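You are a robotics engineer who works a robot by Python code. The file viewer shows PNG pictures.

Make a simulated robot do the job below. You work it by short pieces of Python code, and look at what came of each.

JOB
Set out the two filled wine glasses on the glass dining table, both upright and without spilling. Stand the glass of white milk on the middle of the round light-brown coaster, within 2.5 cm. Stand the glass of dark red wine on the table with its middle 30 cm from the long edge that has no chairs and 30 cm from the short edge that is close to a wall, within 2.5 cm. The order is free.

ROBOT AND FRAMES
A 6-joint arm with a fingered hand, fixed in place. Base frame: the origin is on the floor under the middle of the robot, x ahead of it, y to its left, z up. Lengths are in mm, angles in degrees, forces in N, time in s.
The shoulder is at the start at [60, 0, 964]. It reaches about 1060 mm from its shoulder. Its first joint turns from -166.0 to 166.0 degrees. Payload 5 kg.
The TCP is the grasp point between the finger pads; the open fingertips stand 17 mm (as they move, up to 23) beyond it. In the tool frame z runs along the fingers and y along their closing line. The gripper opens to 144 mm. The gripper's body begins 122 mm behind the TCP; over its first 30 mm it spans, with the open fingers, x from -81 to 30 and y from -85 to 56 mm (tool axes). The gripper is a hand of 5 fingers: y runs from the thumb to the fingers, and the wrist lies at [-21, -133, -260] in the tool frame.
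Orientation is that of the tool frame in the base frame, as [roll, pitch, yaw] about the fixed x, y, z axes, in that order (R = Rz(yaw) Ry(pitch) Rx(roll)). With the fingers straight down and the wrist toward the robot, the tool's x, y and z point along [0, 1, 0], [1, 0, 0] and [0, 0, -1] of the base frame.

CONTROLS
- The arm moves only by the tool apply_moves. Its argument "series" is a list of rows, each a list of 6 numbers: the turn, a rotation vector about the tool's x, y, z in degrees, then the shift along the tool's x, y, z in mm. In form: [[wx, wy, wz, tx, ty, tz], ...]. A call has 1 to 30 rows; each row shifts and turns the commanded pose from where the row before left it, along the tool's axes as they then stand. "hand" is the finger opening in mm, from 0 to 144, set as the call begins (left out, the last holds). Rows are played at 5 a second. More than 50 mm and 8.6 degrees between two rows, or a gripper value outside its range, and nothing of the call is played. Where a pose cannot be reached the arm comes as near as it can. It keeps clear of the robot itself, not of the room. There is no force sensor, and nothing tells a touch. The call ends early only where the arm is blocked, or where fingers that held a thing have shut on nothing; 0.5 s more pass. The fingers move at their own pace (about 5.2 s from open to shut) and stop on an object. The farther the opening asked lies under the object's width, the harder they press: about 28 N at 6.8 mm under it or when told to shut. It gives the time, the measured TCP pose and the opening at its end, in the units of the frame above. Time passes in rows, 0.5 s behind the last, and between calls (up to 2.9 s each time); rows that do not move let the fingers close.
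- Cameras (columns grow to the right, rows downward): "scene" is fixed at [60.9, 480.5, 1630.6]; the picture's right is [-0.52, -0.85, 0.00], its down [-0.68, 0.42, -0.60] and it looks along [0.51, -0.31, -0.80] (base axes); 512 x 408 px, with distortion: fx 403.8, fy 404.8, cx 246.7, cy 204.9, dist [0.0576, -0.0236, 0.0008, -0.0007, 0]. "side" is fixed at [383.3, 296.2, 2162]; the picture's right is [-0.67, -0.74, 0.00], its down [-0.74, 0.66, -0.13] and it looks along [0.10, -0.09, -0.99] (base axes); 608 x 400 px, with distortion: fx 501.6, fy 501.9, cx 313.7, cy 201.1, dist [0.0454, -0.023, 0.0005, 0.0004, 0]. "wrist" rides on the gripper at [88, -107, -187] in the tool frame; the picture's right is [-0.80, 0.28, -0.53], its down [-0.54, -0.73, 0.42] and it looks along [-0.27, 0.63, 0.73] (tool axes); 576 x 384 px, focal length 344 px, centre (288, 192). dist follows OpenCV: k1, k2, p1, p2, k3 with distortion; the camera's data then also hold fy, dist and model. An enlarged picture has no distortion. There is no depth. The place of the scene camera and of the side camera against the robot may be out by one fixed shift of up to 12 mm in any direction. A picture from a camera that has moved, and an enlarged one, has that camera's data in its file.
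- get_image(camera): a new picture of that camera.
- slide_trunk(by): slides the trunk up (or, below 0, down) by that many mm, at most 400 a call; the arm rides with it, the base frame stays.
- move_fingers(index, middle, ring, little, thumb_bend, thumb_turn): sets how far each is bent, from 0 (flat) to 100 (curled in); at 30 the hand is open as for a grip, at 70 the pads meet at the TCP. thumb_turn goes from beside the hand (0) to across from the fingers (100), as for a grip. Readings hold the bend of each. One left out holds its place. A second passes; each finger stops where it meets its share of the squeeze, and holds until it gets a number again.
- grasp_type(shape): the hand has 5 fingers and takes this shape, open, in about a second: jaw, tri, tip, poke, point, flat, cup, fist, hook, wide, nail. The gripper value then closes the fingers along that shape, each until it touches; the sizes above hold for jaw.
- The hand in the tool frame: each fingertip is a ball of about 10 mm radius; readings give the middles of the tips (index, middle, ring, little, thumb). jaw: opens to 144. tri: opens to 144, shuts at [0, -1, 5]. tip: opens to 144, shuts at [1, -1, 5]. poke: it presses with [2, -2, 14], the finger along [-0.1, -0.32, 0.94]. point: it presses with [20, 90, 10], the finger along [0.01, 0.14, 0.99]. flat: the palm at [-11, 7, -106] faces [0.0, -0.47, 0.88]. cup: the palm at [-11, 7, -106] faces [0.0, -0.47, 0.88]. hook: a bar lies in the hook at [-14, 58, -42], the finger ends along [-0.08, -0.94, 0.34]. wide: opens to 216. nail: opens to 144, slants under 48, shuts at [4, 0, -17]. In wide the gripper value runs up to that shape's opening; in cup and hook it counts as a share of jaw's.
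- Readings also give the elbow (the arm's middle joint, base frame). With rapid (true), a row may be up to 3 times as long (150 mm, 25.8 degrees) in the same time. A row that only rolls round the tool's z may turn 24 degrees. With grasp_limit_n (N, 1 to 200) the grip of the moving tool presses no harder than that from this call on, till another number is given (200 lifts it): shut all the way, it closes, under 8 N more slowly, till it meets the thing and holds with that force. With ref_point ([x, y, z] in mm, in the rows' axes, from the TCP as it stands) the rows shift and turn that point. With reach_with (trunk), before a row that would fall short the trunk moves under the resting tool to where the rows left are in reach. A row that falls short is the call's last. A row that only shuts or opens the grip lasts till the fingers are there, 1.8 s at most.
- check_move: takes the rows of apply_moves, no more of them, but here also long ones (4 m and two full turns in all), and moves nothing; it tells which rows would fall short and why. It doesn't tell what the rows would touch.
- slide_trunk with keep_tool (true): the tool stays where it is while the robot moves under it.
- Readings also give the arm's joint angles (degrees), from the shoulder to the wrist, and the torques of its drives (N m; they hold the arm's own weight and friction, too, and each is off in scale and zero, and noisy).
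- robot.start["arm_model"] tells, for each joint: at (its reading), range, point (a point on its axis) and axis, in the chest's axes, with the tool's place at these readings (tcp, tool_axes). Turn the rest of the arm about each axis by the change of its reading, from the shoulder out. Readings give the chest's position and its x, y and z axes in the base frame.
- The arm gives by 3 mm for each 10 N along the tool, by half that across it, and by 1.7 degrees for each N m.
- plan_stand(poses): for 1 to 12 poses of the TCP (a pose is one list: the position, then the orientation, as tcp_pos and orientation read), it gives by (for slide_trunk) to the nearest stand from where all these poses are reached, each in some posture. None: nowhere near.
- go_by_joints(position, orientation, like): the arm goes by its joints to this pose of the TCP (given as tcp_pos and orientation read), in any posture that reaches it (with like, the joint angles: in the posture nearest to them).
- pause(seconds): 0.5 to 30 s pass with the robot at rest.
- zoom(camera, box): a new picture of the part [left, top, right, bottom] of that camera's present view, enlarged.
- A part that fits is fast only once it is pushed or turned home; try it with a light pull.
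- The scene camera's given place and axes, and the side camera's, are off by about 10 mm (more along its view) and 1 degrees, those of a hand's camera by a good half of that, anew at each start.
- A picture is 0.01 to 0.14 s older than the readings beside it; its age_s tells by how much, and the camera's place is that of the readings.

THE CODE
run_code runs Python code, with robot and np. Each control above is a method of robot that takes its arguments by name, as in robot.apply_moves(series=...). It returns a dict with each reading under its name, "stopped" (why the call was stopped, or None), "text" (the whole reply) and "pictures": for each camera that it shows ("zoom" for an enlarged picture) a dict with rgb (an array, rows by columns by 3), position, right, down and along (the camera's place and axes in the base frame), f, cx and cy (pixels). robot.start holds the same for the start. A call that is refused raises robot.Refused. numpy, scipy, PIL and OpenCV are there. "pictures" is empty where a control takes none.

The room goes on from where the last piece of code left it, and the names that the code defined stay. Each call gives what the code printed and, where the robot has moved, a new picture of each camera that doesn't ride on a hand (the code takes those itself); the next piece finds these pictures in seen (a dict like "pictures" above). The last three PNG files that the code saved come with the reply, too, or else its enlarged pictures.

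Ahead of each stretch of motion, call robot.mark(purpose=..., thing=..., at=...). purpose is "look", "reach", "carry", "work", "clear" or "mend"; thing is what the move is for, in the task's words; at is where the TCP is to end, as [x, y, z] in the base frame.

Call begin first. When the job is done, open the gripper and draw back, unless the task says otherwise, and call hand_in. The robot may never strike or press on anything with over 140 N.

Request:
begin()

```text
The code runs in /workdir/runs/start0.
clock: 0.0
tcp_pos: [535.4, -56.0, 1023.0]
orientation: [179.9, 0.0, 90.0]
finger_gap: 143.7
shape: jaw
bend: [30.0, 30.0, 30.0, 30.0, 30.0, 97.0]
fingertips: [[8.4, 81.0, 5.4], [-16.2, 81.6, 5.3], [-38.4, 83.4, -0.3], [-60.8, 80.0, -25.9], [0.0, -83.2, 3.0]]
joint angles: [12.7, -16.1, 0.0, 115.8, -2.8, 51.8, -31.7]
joint torques: [0.97, -16.08, 0.79, -19.41, 0.49, -1.43, 0.05]
elbow: [2.3, 10.4, 1313.6]
trunk travel left (down, up): [-373.0, 217.0]
chest position: [1.2, -0.5, 964.1]
chest axes: [[1.0, 0.0, -0.0004], [0.0, 1.0, -0.0003], [0.0004, 0.0003, 1.0]]
at 0 s; pictures: scene, side
```

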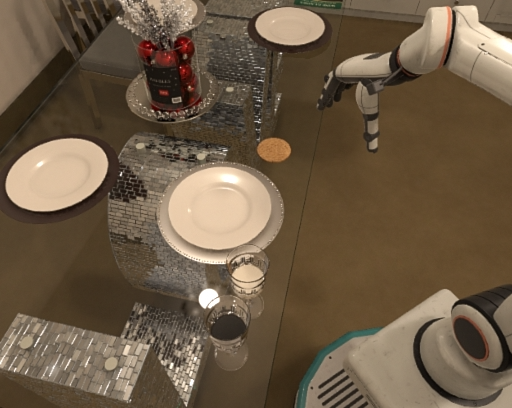

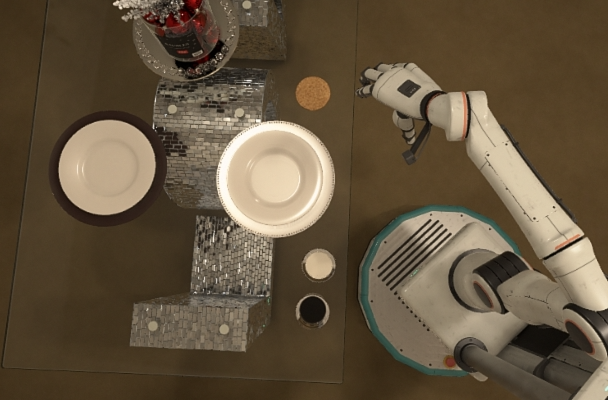

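```python
import numpy as np, cv2, json
from PIL import Image
s=robot.start
for k,v in s.items():
    if k!='pictures': print(k, v)
for c,p in s['pictures'].items():
    print(c,{k:(v if k!='rgb' else v.shape) for k,v in p.items()})
def save(p,name,sc=1):
    im=Image.fromarray(np.asarray(p['rgb']).astype(np.uint8))
    if sc!=1: im=im.resize((int(im.width*sc),int(im.height*sc)),Image.LANCZOS)
    im.save(name)
save(s['pictures']['scene'],'scene.png',2.5)
save(s['pictures']['side'],'side.png',2.5)
w=robot.get_image(camera='wrist')
print(w['text'])
save(w['pictures']['wrist'],'wrist.png',2)
```

```text
stopped None
text clock: 0.0
tcp_pos: [535.4, -56.0, 1023.0]
orientation: [179.9, 0.0, 90.0]
finger_gap: 143.7
shape: jaw
bend: [30.0, 30.0, 30.0, 30.0, 30.0, 97.0]
fingertips: [[8.4, 81.0, 5.4], [-16.2, 81.6, 5.3], [-38.4, 83.4, -0.3], [-60.8, 80.0, -25.9], [0.0, -83.2, 3.0]]
joint angles: [12.7, -16.1, 0.0, 115.8, -2.8, 51.8, -31.7]
joint torques: [0.97, -16.08, 0.79, -19.41, 0.49, -1.43, 0.05]
elbow: [2.3, 10.4, 1313.6]
trunk travel left (down, up): [-373.0, 217.0]
chest position: [1.2, -0.5, 964.1]
chest axes: [[1.0, 0.0, -0.0004], [0.0, 1.0, -0.0003], [0.0004, 0.0003, 1.0]]
clock 0.0
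tcp_pos [535.4, -56.0, 1023.0]
orientation [179.9, 0.0, 90.0]
finger_gap 143.7
shape jaw
bend [30.0, 30.0, 30.0, 30.0, 30.0, 97.0]
fingertips [[8.4, 81.0, 5.4], [-16.2, 81.6, 5.3], [-38.4, 83.4, -0.3], [-60.8, 80.0, -25.9], [0.0, -83.2, 3.0]]
joint angles [12.7, -16.1, 0.0, 115.8, -2.8, 51.8, -31.7]
joint torques [0.97, -16.08, 0.79, -19.41, 0.49, -1.43, 0.05]
elbow [2.3, 10.4, 1313.6]
trunk travel left (down, up) [-373.0, 217.0]
chest position [1.2, -0.5, 964.1]
chest axes [[1.0, 0.0, -0.0004], [0.0, 1.0, -0.0003], [0.0004, 0.0003, 1.0]]
arm_model {'at': [12.71, -16.1, 0.0, 115.81, -2.79, 51.84, -31.67], 'range': [[-164.0, 164.0], [-84.0, 118.0], [0.0, 0.0], [2.0, 147.0], [-164.0, 164.0], [-164.0, 164.0], [-172.0, 172.0]], 'point': [[59.7, -0.2, -171.4], [59.6, -0.3, 0.3], [30.9, 6.2, 102.2], [0.5, 12.9, 351.0], [133.2, -17.0, 367.4], [401.4, -77.5, 320.5], [443.6, -77.4, 264.6]], 'axis': [[0.0004, 0.0003, -1.0], [0.2199, 0.9755, 0.0004], [0.0, 0.0, 0.0], [0.2199, 0.9755, 0.0004], [0.9616, -0.2167, -0.1684], [0.6643, 0.7369, -0.1254], [0.6022, 0.0001, -0.7984]], 'slides': [False, False, False, False, False, False, False], 'tcp': [534.9, -56.1, 60.3], 'tool_axes': [[0.0002, 1.0, 0.0002], [1.0, -0.0002, 0.0005], [0.0005, 0.0002, -1.0]]}
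scene {'position': array([  60.9,  480.5, 1630.6]), 'right': array([-0.522 , -0.8529,  0.    ]), 'down': array([-0.6811,  0.4168, -0.602 ]), 'along': array([ 0.5134, -0.3142, -0.7985]), 'f': 403.8, 'cx': 246.7, 'cy': 204.9, 'fy': 404.8, 'dist': array([ 0.0576, -0.0236,  0.0008, -0.0007,  0.    ]), 'model': 'radial', 'age_s': 0.105, 'rgb': (408, 512, 3)}
wrist {'position': array([ 428.9,   32.4, 1210.9]), 'right': array([ 0.284 , -0.7959,  0.5347]), 'down': array([-0.726 , -0.5428, -0.4223]), 'along': array([ 0.6263, -0.2683, -0.732 ]), 'f': 344.3, 'cx': 288.0, 'cy': 192.0, 'age_s': 0.112, 'rgb': (384, 576, 3)}
side {'position': array([ 383.3,  296.2, 2162. ]), 'right': array([-0.6703, -0.7421,  0.    ]), 'down': array([-0.7356,  0.6644, -0.1318]), 'along': array([ 0.0978, -0.0883, -0.9913]), 'f': 501.6, 'cx': 313.7, 'cy': 201.1, 'fy': 501.9, 'dist': array([ 0.0454, -0.023 ,  0.0005,  0.0004,  0.    ]), 'model': 'radial', 'age_s': 0.122, 'rgb': (400, 608, 3)}
taken
at 0 s; pictures: scene.png, side.png, wrist.png
```

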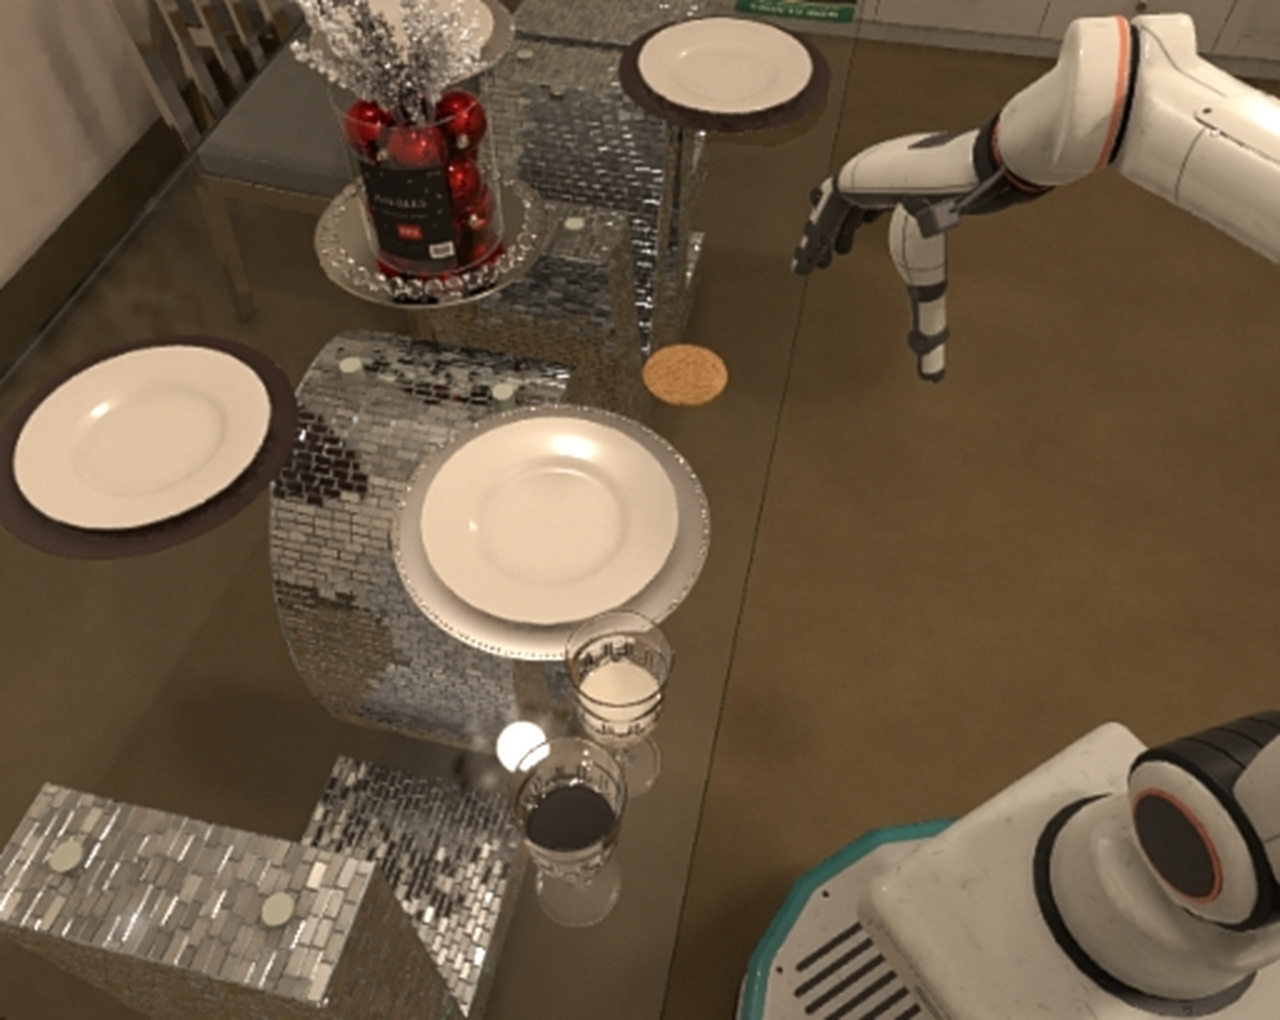

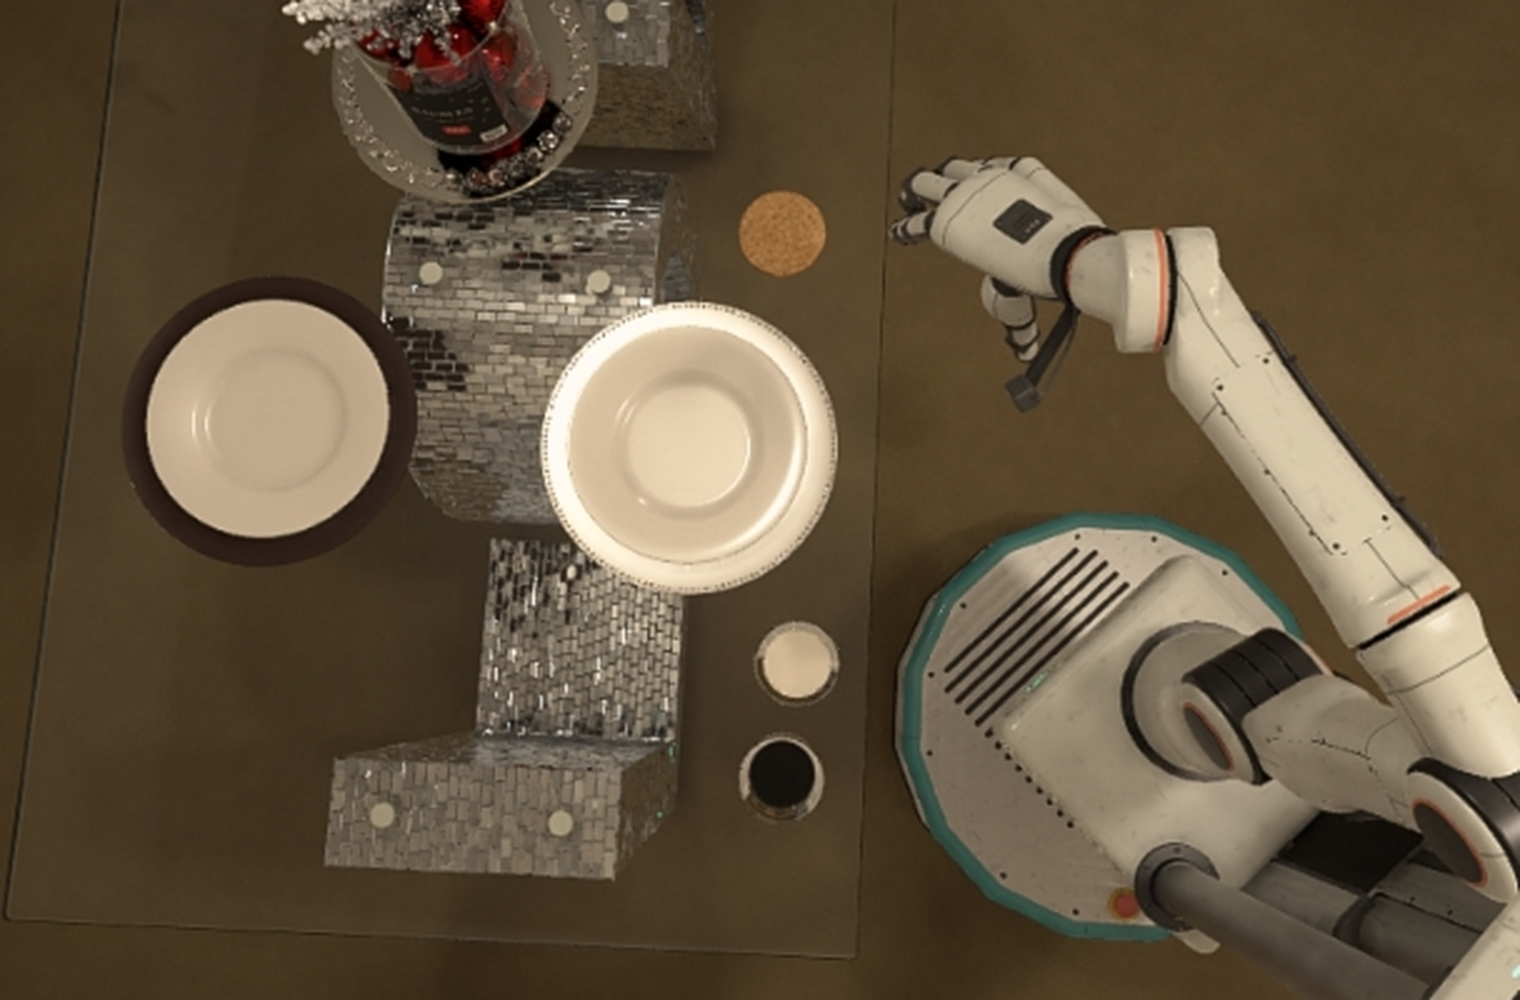

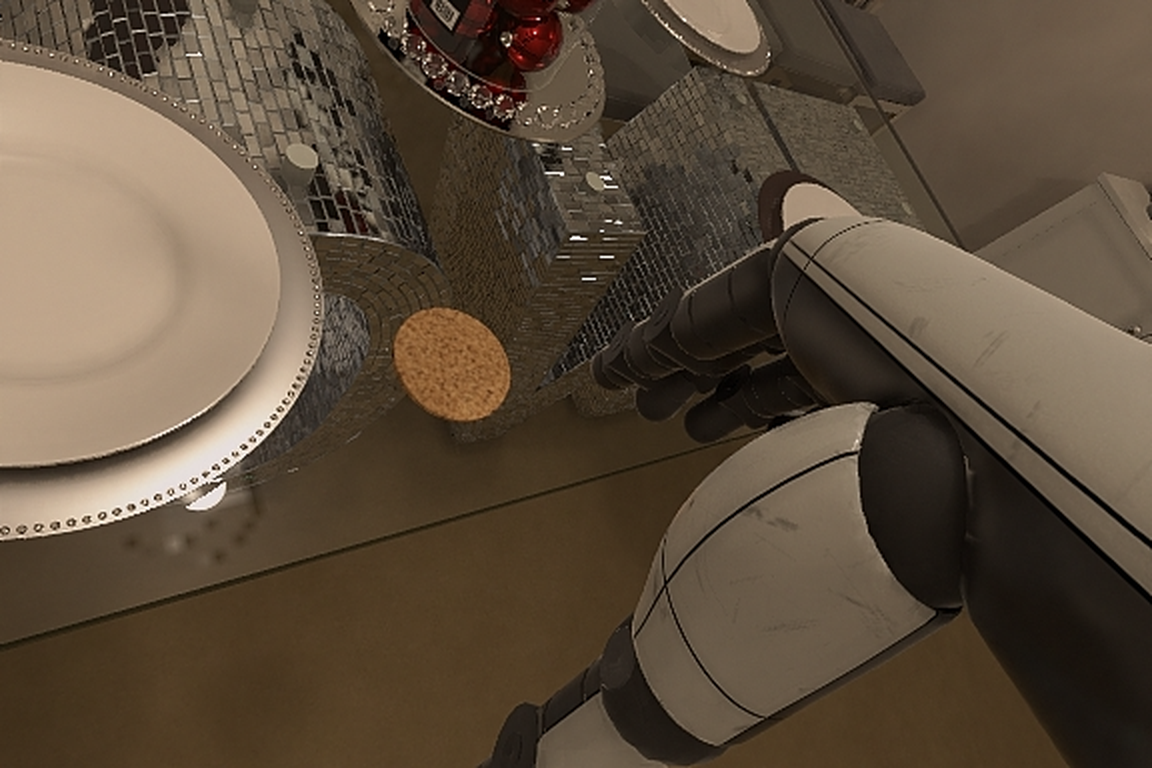

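```python
Z={}
def zoom(cam,box,name):
    r=robot.zoom(camera=cam,box=box)
    p=r['pictures']['zoom']
    Z[name]=p
    print(name,{k:(v if k!='rgb' else v.shape) for k,v in p.items()})
    return p
p=zoom('scene',[180,230,300,380],'sg'); save(p,'a.png',2)
p=zoom('side',[270,235,370,340],'dg'); save(p,'b.png',2)
p=zoom('scene',[240,120,320,180],'sc'); save(p,'c.png',2)
```

```text
sg {'position': array([  60.9,  480.5, 1630.6]), 'right': array([-0.522 , -0.8529,  0.    ]), 'down': array([-0.6811,  0.4168, -0.602 ]), 'along': array([ 0.5134, -0.3142, -0.7985]), 'f': 1119.4, 'cx': 274.2, 'cy': -69.5, 'age_s': 0.105, 'rgb': (410, 512, 3)}
dg {'position': array([ 383.3,  296.2, 2162. ]), 'right': array([-0.6703, -0.7421,  0.    ]), 'down': array([-0.7356,  0.6644, -0.1318]), 'along': array([ 0.0978, -0.0883, -0.9913]), 'f': 1905.5, 'cx': 280.0, 'cy': -128.7, 'age_s': 0.122, 'rgb': (397, 608, 3)}
sc {'position': array([  60.9,  480.5, 1630.6]), 'right': array([-0.522 , -0.8529,  0.    ]), 'down': array([-0.6811,  0.4168, -0.602 ]), 'along': array([ 0.5134, -0.3142, -0.7985]), 'f': 2589.6, 'cx': 42.9, 'cy': 555.3, 'age_s': 0.105, 'rgb': (410, 512, 3)}
at 0 s; pictures: a.png, b.png, c.png
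```

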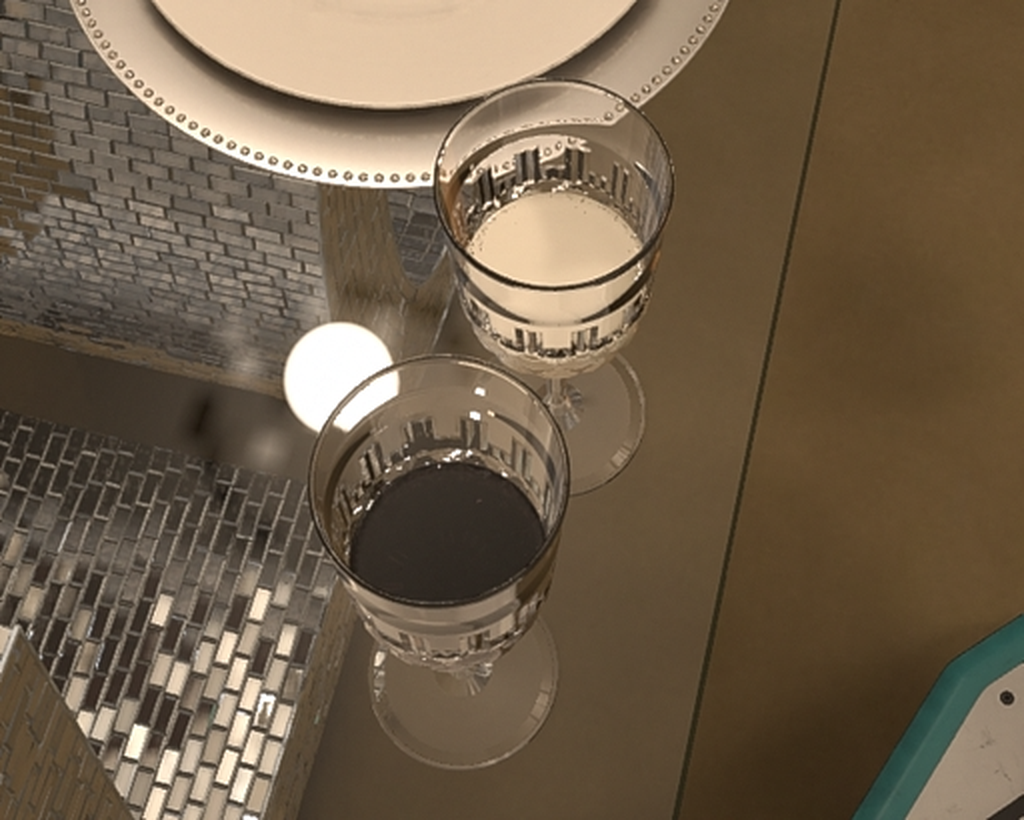

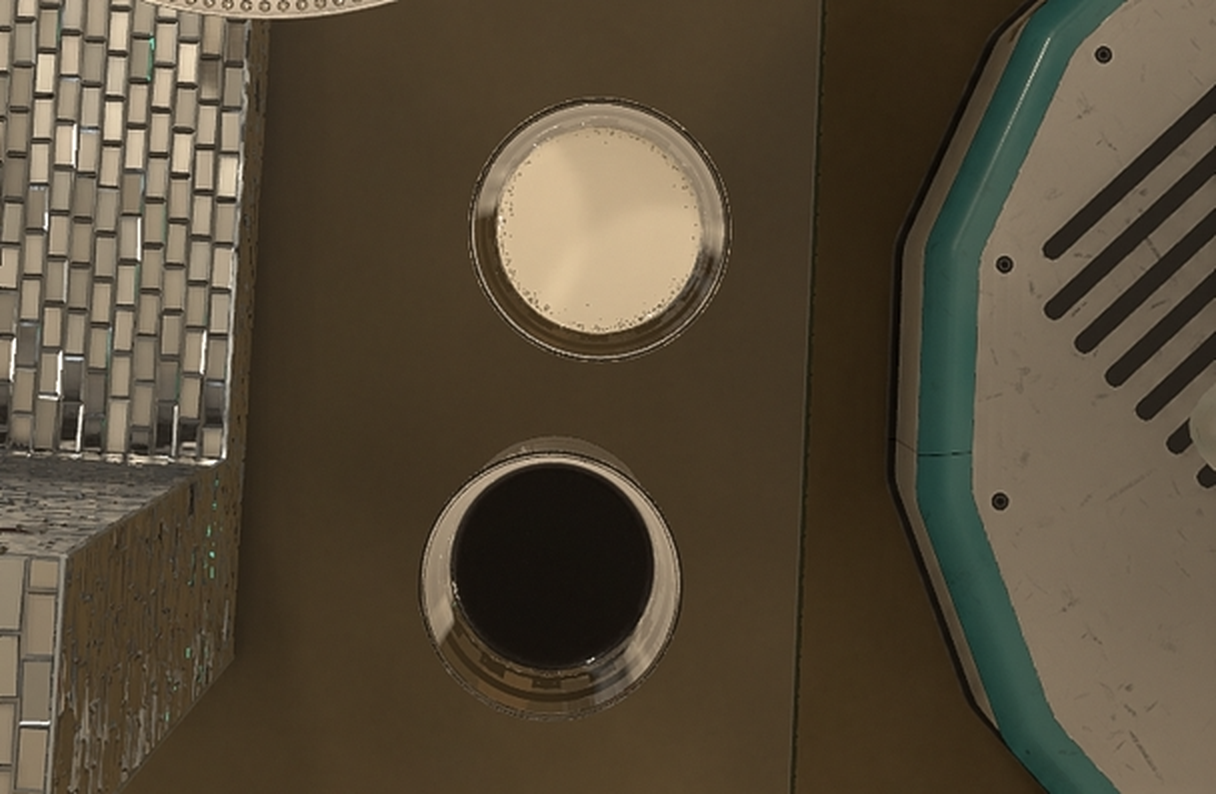

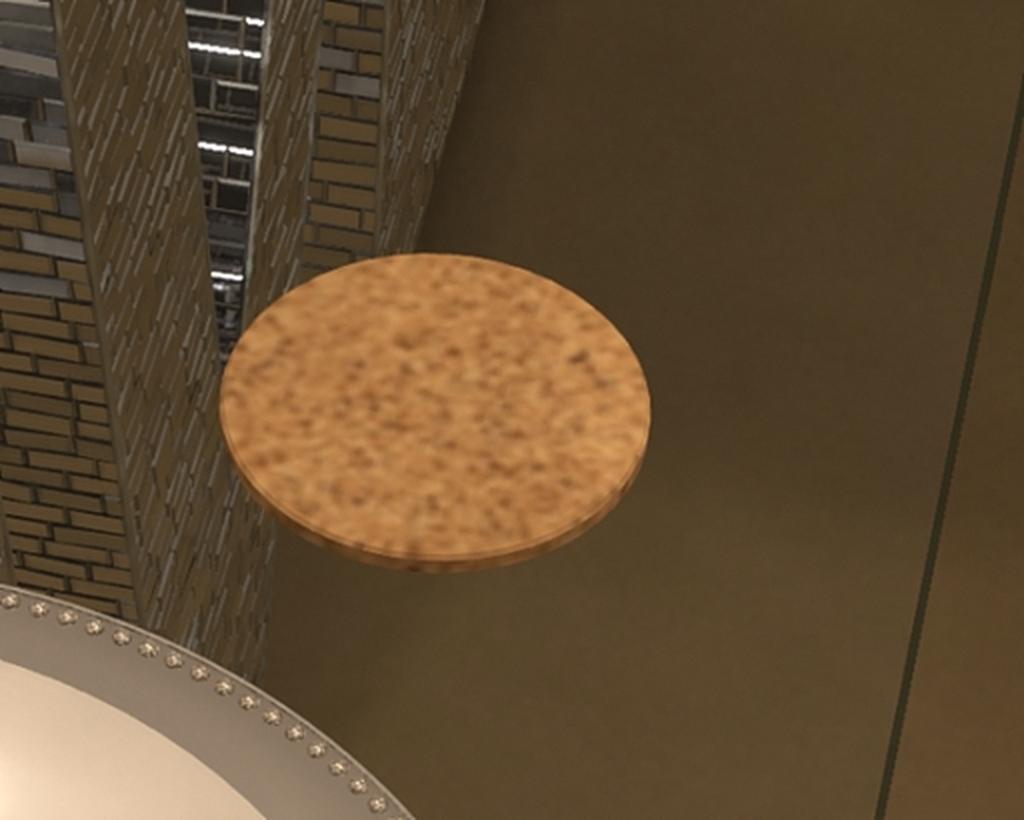

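```python
p=zoom('scene',[305,70,405,160],'sh'); save(p,'a.png',2)
p=zoom('side',[345,55,455,175],'dh'); save(p,'b.png',2)
p=zoom('wrist',[180,120,400,260],'wh'); save(p,'c.png',2)
```

```text
sh {'position': array([  60.9,  480.5, 1630.6]), 'right': array([-0.522 , -0.8529,  0.    ]), 'down': array([-0.6811,  0.4168, -0.602 ]), 'along': array([ 0.5134, -0.3142, -0.7985]), 'f': 1851.8, 'cx': -237.1, 'cy': 613.3, 'age_s': 0.105, 'rgb': (410, 512, 3)}
dh {'position': array([ 383.3,  296.2, 2162. ]), 'right': array([-0.6703, -0.7421,  0.    ]), 'down': array([-0.7356,  0.6644, -0.1318]), 'along': array([ 0.0978, -0.0883, -0.9913]), 'f': 1665.7, 'cx': 18.5, 'cy': 483.0, 'age_s': 0.122, 'rgb': (397, 608, 3)}
wh {'position': array([ 428.9,   32.4, 1210.9]), 'right': array([ 0.284 , -0.7959,  0.5347]), 'down': array([-0.726 , -0.5428, -0.4223]), 'along': array([ 0.6263, -0.2683, -0.732 ]), 'f': 901.5, 'cx': 282.8, 'cy': 197.2, 'age_s': 0.112, 'rgb': (384, 576, 3)}
at 0 s; pictures: a.png, b.png, c.png
```

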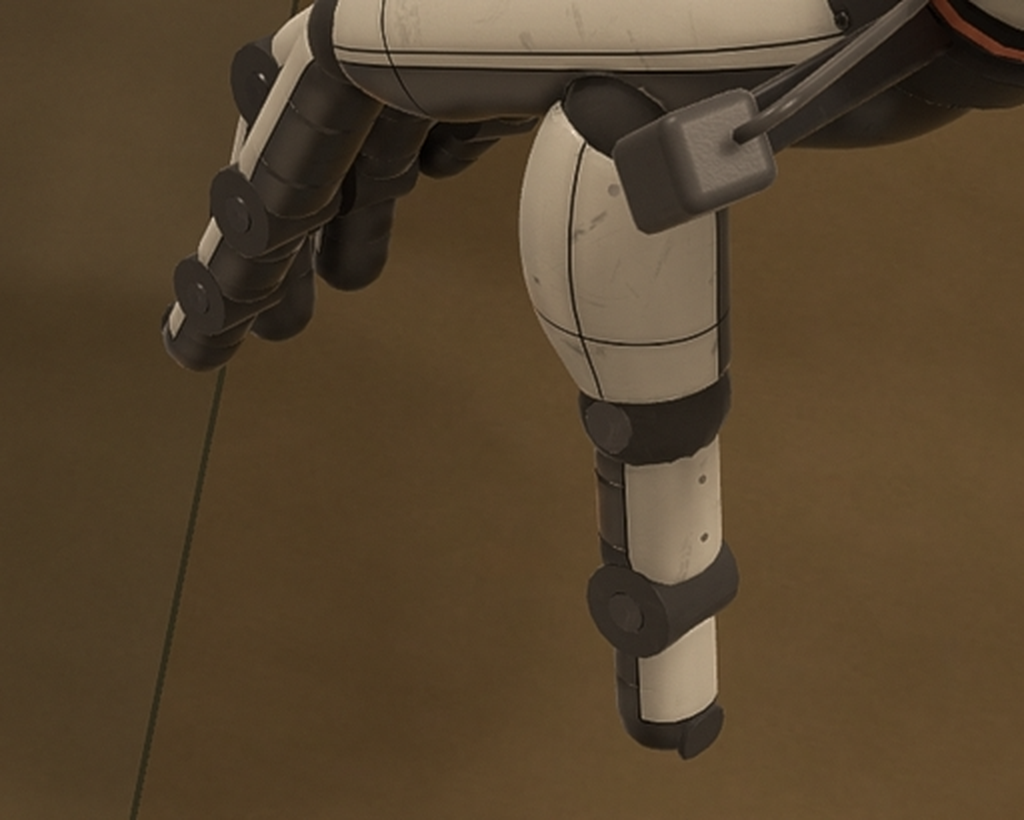

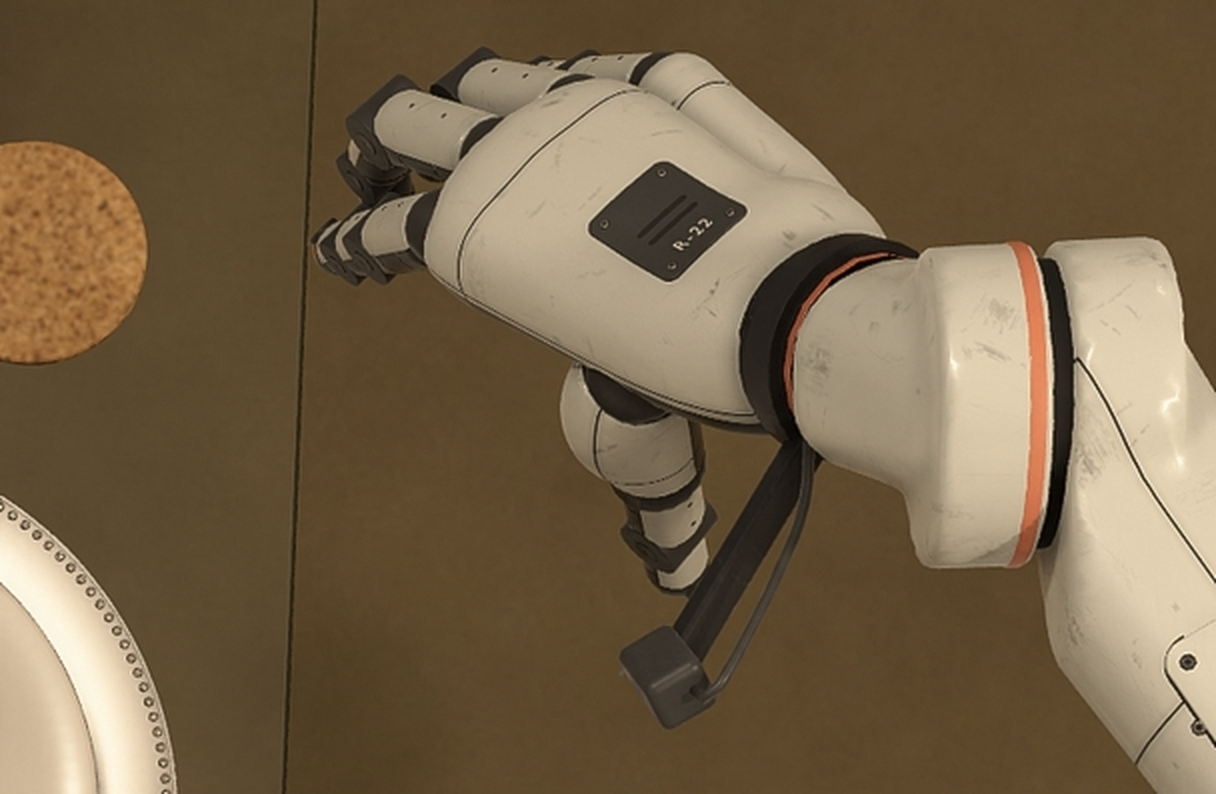

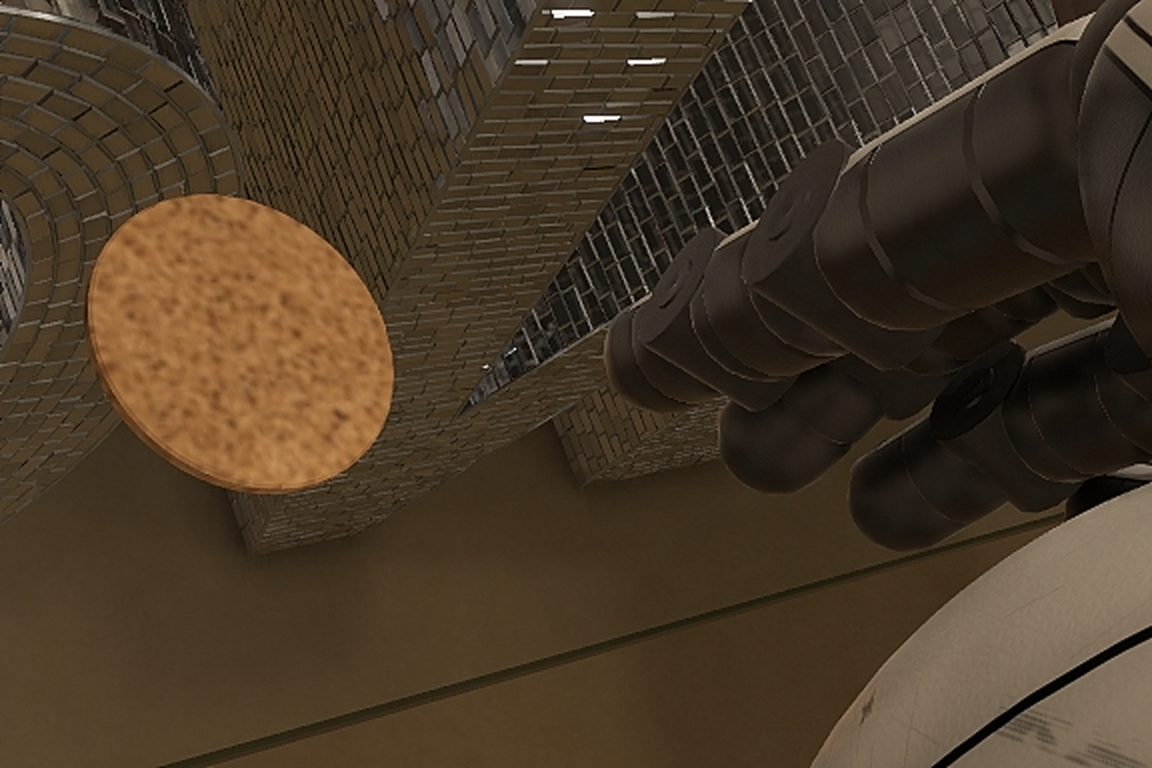

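```python
from scipy.spatial.transform import Rotation as Rot
from scipy.optimize import least_squares
np.set_printoptions(precision=2,suppress=True,linewidth=160)
def Rm(o): return Rot.from_euler('xyz',o,degrees=True).as_matrix()
def camR(p):
    M=np.array([p['right'],p['down'],p['along']],float)
    u,_,vt=np.linalg.svd(M); return u@vt
def norm_uv(p,uv):
    uv=np.asarray(uv,float).reshape(-1,2)
    K=np.array([[p['f'],0,p['cx']],[0,p.get('fy',p['f']),p['cy']],[0,0,1]])
    d=np.asarray(p.get('dist',np.zeros(5)),float)
    return cv2.undistortPoints(uv.reshape(-1,1,2),K,d).reshape(-1,2)
def ray(p,uv):
    n=norm_uv(p,uv)[0]; d=camR(p).T@np.array([n[0],n[1],1]); return np.array(p['position'],float),d/np.linalg.norm(d)
def proj(p,X):
    X=np.asarray(X,float).reshape(-1,3)
    c=(X-p['position'])@camR(p).T
    K=np.array([[p['f'],0,p['cx']],[0,p.get('fy',p['f']),p['cy']],[0,0,1]])
    d=np.asarray(p.get('dist',np.zeros(5)),float)
    return cv2.projectPoints(c,np.zeros(3),np.zeros(3),K,d)[0].reshape(-1,2)
def tri(rays):
    A=np.zeros((3,3));b=np.zeros(3)
    for o,d in rays:
        M=np.eye(3)-np.outer(d,d);A+=M;b+=M@o
    X=np.linalg.solve(A,b)
    return X,[float(np.round(np.linalg.norm(np.cross(X-o,d)),1)) for o,d in rays]
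def onz(p,uv,z):
    o,d=ray(p,uv); return o+d*(z-o[2])/d[2]
R0=Rm(s['orientation']);P0=np.array(s['tcp_pos'])
tips=np.array(s['fingertips'])@R0.T+P0
for n in ['sh','dh','wh']:
    print(n); print(proj(Z[n],tips)*2)
    if n!='wh': print(proj(Z[n],Z['wh']['position'])*2)
h=lambda u,v:((u+.5)/2-.5,(v+.5)/2-.5)
print('milk rim',tri([ray(Z['sg'],h(554,183)),ray(Z['dg'],h(600,229))]))
print('wine rim',tri([ray(Z['sg'],h(440,479)),ray(Z['dg'],h(551,585))]))
print('coaster',tri([ray(Z['sc'],h(435,406)),ray(Z['dh'],h(33,252))]))
print('coaster',tri([ray(Z['sc'],h(435,406)),ray(Z['dh'],h(33,252)),ray(Z['wh'],h(242,341))]))
```

```text
sh
[[157.64 322.67]
 [233.04 288.38]
 [300.54 237.88]
 [395.73 133.32]
 [620.38 697.35]]
[[584.72 197.36]]
dh
[[314.46 267.08]
 [363.97 221.29]
 [407.81 171.94]
 [469.63 110.67]
 [649.72 583.93]]
[[604.08 679.44]]
wh
[[ 653.35  322.7 ]
 [ 775.57  405.25]
 [ 904.98  457.23]
 [1123.32  485.85]
 [ 310.79 1525.23]]
milk rim (array([379.92, 282.86, 949.09]), [0.3, 0.3])
wine rim (array([308.65, 368.45, 948.93]), [0.6, 0.6])
coaster (array([756.39, -39.75, 758.65]), [1.2, 1.2])
coaster (array([750.91, -32.25, 770.25]), [4.3, 4.5, 5.8])
at 0 s; pictures: none, as the robot has not moved
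```

```python
from PIL import ImageDraw
feat={'A':{'scene':(201,157),'side':(239,113),'wrist':(151,78)},
'B':{'scene':(140,146),'side':(172,109)},
'C':{'scene':(230,89),'side':(247,5),'wrist':(298,90)},
'D':{'scene':(111,364),'side':(224,329)},
'E':{'scene':(26,342),'side':(153,326)}}
base={'scene':s['pictures']['scene'],'side':s['pictures']['side'],'wrist':w['pictures']['wrist']}
def zoomat(cam,uv,name,k=6):
    H,W=base[cam]['rgb'].shape[:2]
    w_,h_=W/k,H/k
    l=min(max(uv[0]-w_/2,0),W-w_);t=min(max(uv[1]-h_/2,0),H-h_)
    r=robot.zoom(camera=cam,box=[int(l),int(t),int(l+w_),int(t+h_)])
    Z[name]=r['pictures']['zoom']; return Z[name]
tiles=[];orig={}
for f,d in feat.items():
    for cam,uv in d.items():
        p=zoomat(cam,uv,f+cam)
        o,dd=ray(base[cam],uv); c=proj(p,o+1000*dd)[0]
        x0,y0=int(c[0])-75,int(c[1])-75
        orig[f+cam]=(x0,y0)
        im=Image.fromarray(p['rgb']).crop((x0,y0,x0+150,y0+150)).resize((300,300),Image.LANCZOS)
        ImageDraw.Draw(im).text((3,3),f+cam,fill=(0,255,0))
        tiles.append(im)
M=Image.new('RGB',(1200,900))
for i,t in enumerate(tiles): M.paste(t,((i%4)*300,(i//4)*300))
M.save('a.png')
```

```text
at 0 s; pictures: a.png
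```

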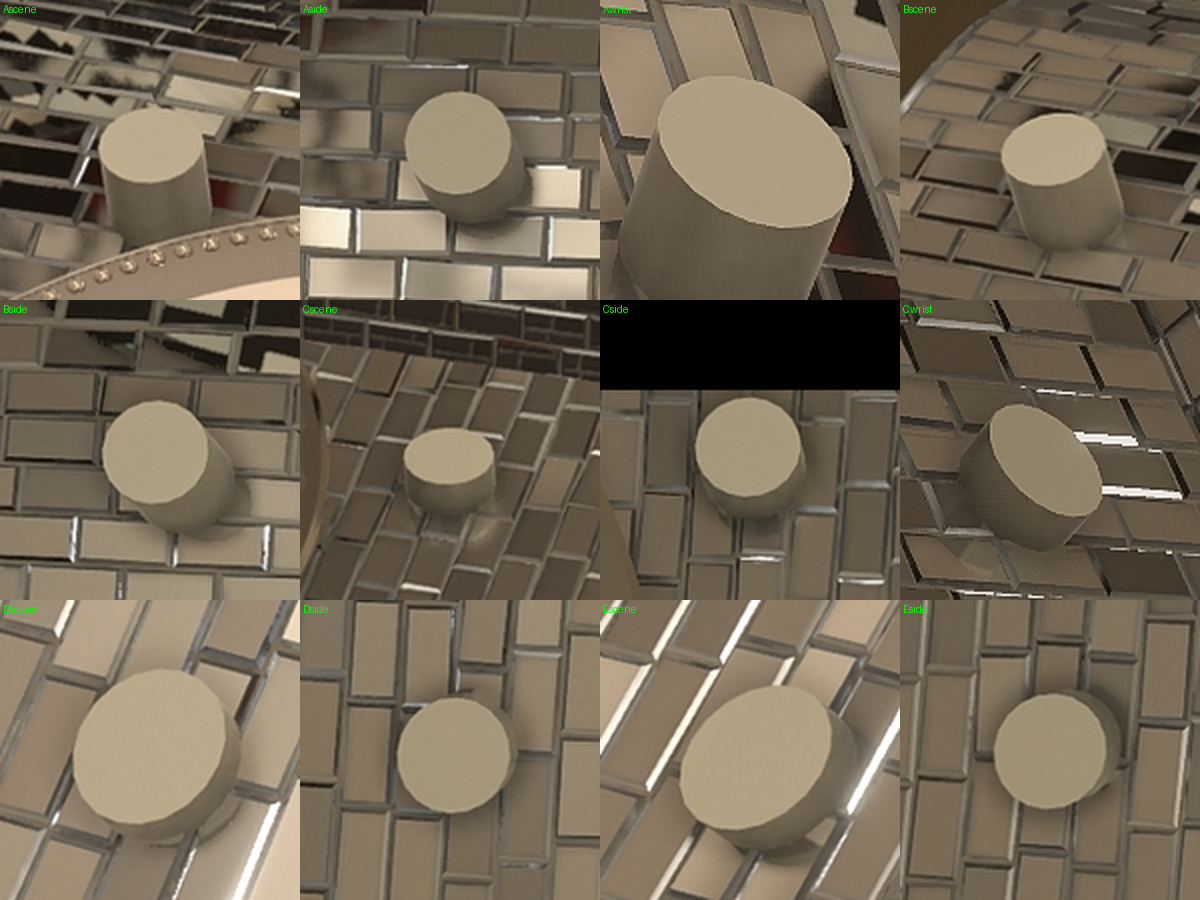

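```python
cen={'Ascene':(151,146),'Aside':(158,142),'Awrist':(155,151),'Bscene':(153,149),'Bside':(155,151),'Cscene':(148,156),'Cside':(148,147),'Cwrist':(145,160),'Dscene':(149,146),'Dside':(153,155),'Escene':(155,157),'Eside':(150,151)}
obs=[]
for k,c in cen.items():
    uv=np.array(h(*c))+orig[k]; obs.append((k[0],k[1:],Z[k],uv))
for f in 'ABCDE':
    print(f,tri([ray(p,uv) for ff,c,p,uv in obs if ff==f and c!='wrist']))
p=zoom('side',[270,330,380,400],'dc1'); save(p,'a.png',2)
p=zoom('side',[0,320,110,392],'dc2'); save(p,'b.png',2)
p=zoom('side',[270,55,380,127],'dco'); save(p,'c.png',2)
```

```text
A (array([862.68, 153.77, 739.98]), [1.3, 1.3])
B (array([1001.08,  292.82,  739.61]), [1.6, 1.6])
C (array([1098.16,  -81.72,  739.12]), [2.2, 2.2])
D (array([425.03, 591.22, 743.52]), [0.7, 0.7])
E (array([562.93, 728.98, 744.41]), [0.4, 0.4])
dc1 {'position': array([ 383.3,  296.2, 2162. ]), 'right': array([-0.67, -0.74,  0.  ]), 'down': array([-0.74,  0.66, -0.13]), 'along': array([ 0.1 , -0.09, -0.99]), 'f': 2782.6, 'cx': 241.6, 'cy': -705.1, 'age_s': 0.122, 'rgb': (397, 608, 3)}
dc2 {'position': array([ 383.3,  296.2, 2162. ]), 'right': array([-0.67, -0.74,  0.  ]), 'down': array([-0.74,  0.66, -0.13]), 'along': array([ 0.1 , -0.09, -0.99]), 'f': 2783.1, 'cx': 1720.1, 'cy': -649.1, 'age_s': 0.122, 'rgb': (397, 608, 3)}
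dco {'position': array([ 383.3,  296.2, 2162. ]), 'right': array([-0.67, -0.74,  0.  ]), 'down': array([-0.74,  0.66, -0.13]), 'along': array([ 0.1 , -0.09, -0.99]), 'f': 2776.3, 'cx': 241.5, 'cy': 805.8, 'age_s': 0.122, 'rgb': (397, 608, 3)}
at 0 s; pictures: a.png, b.png, c.png
```

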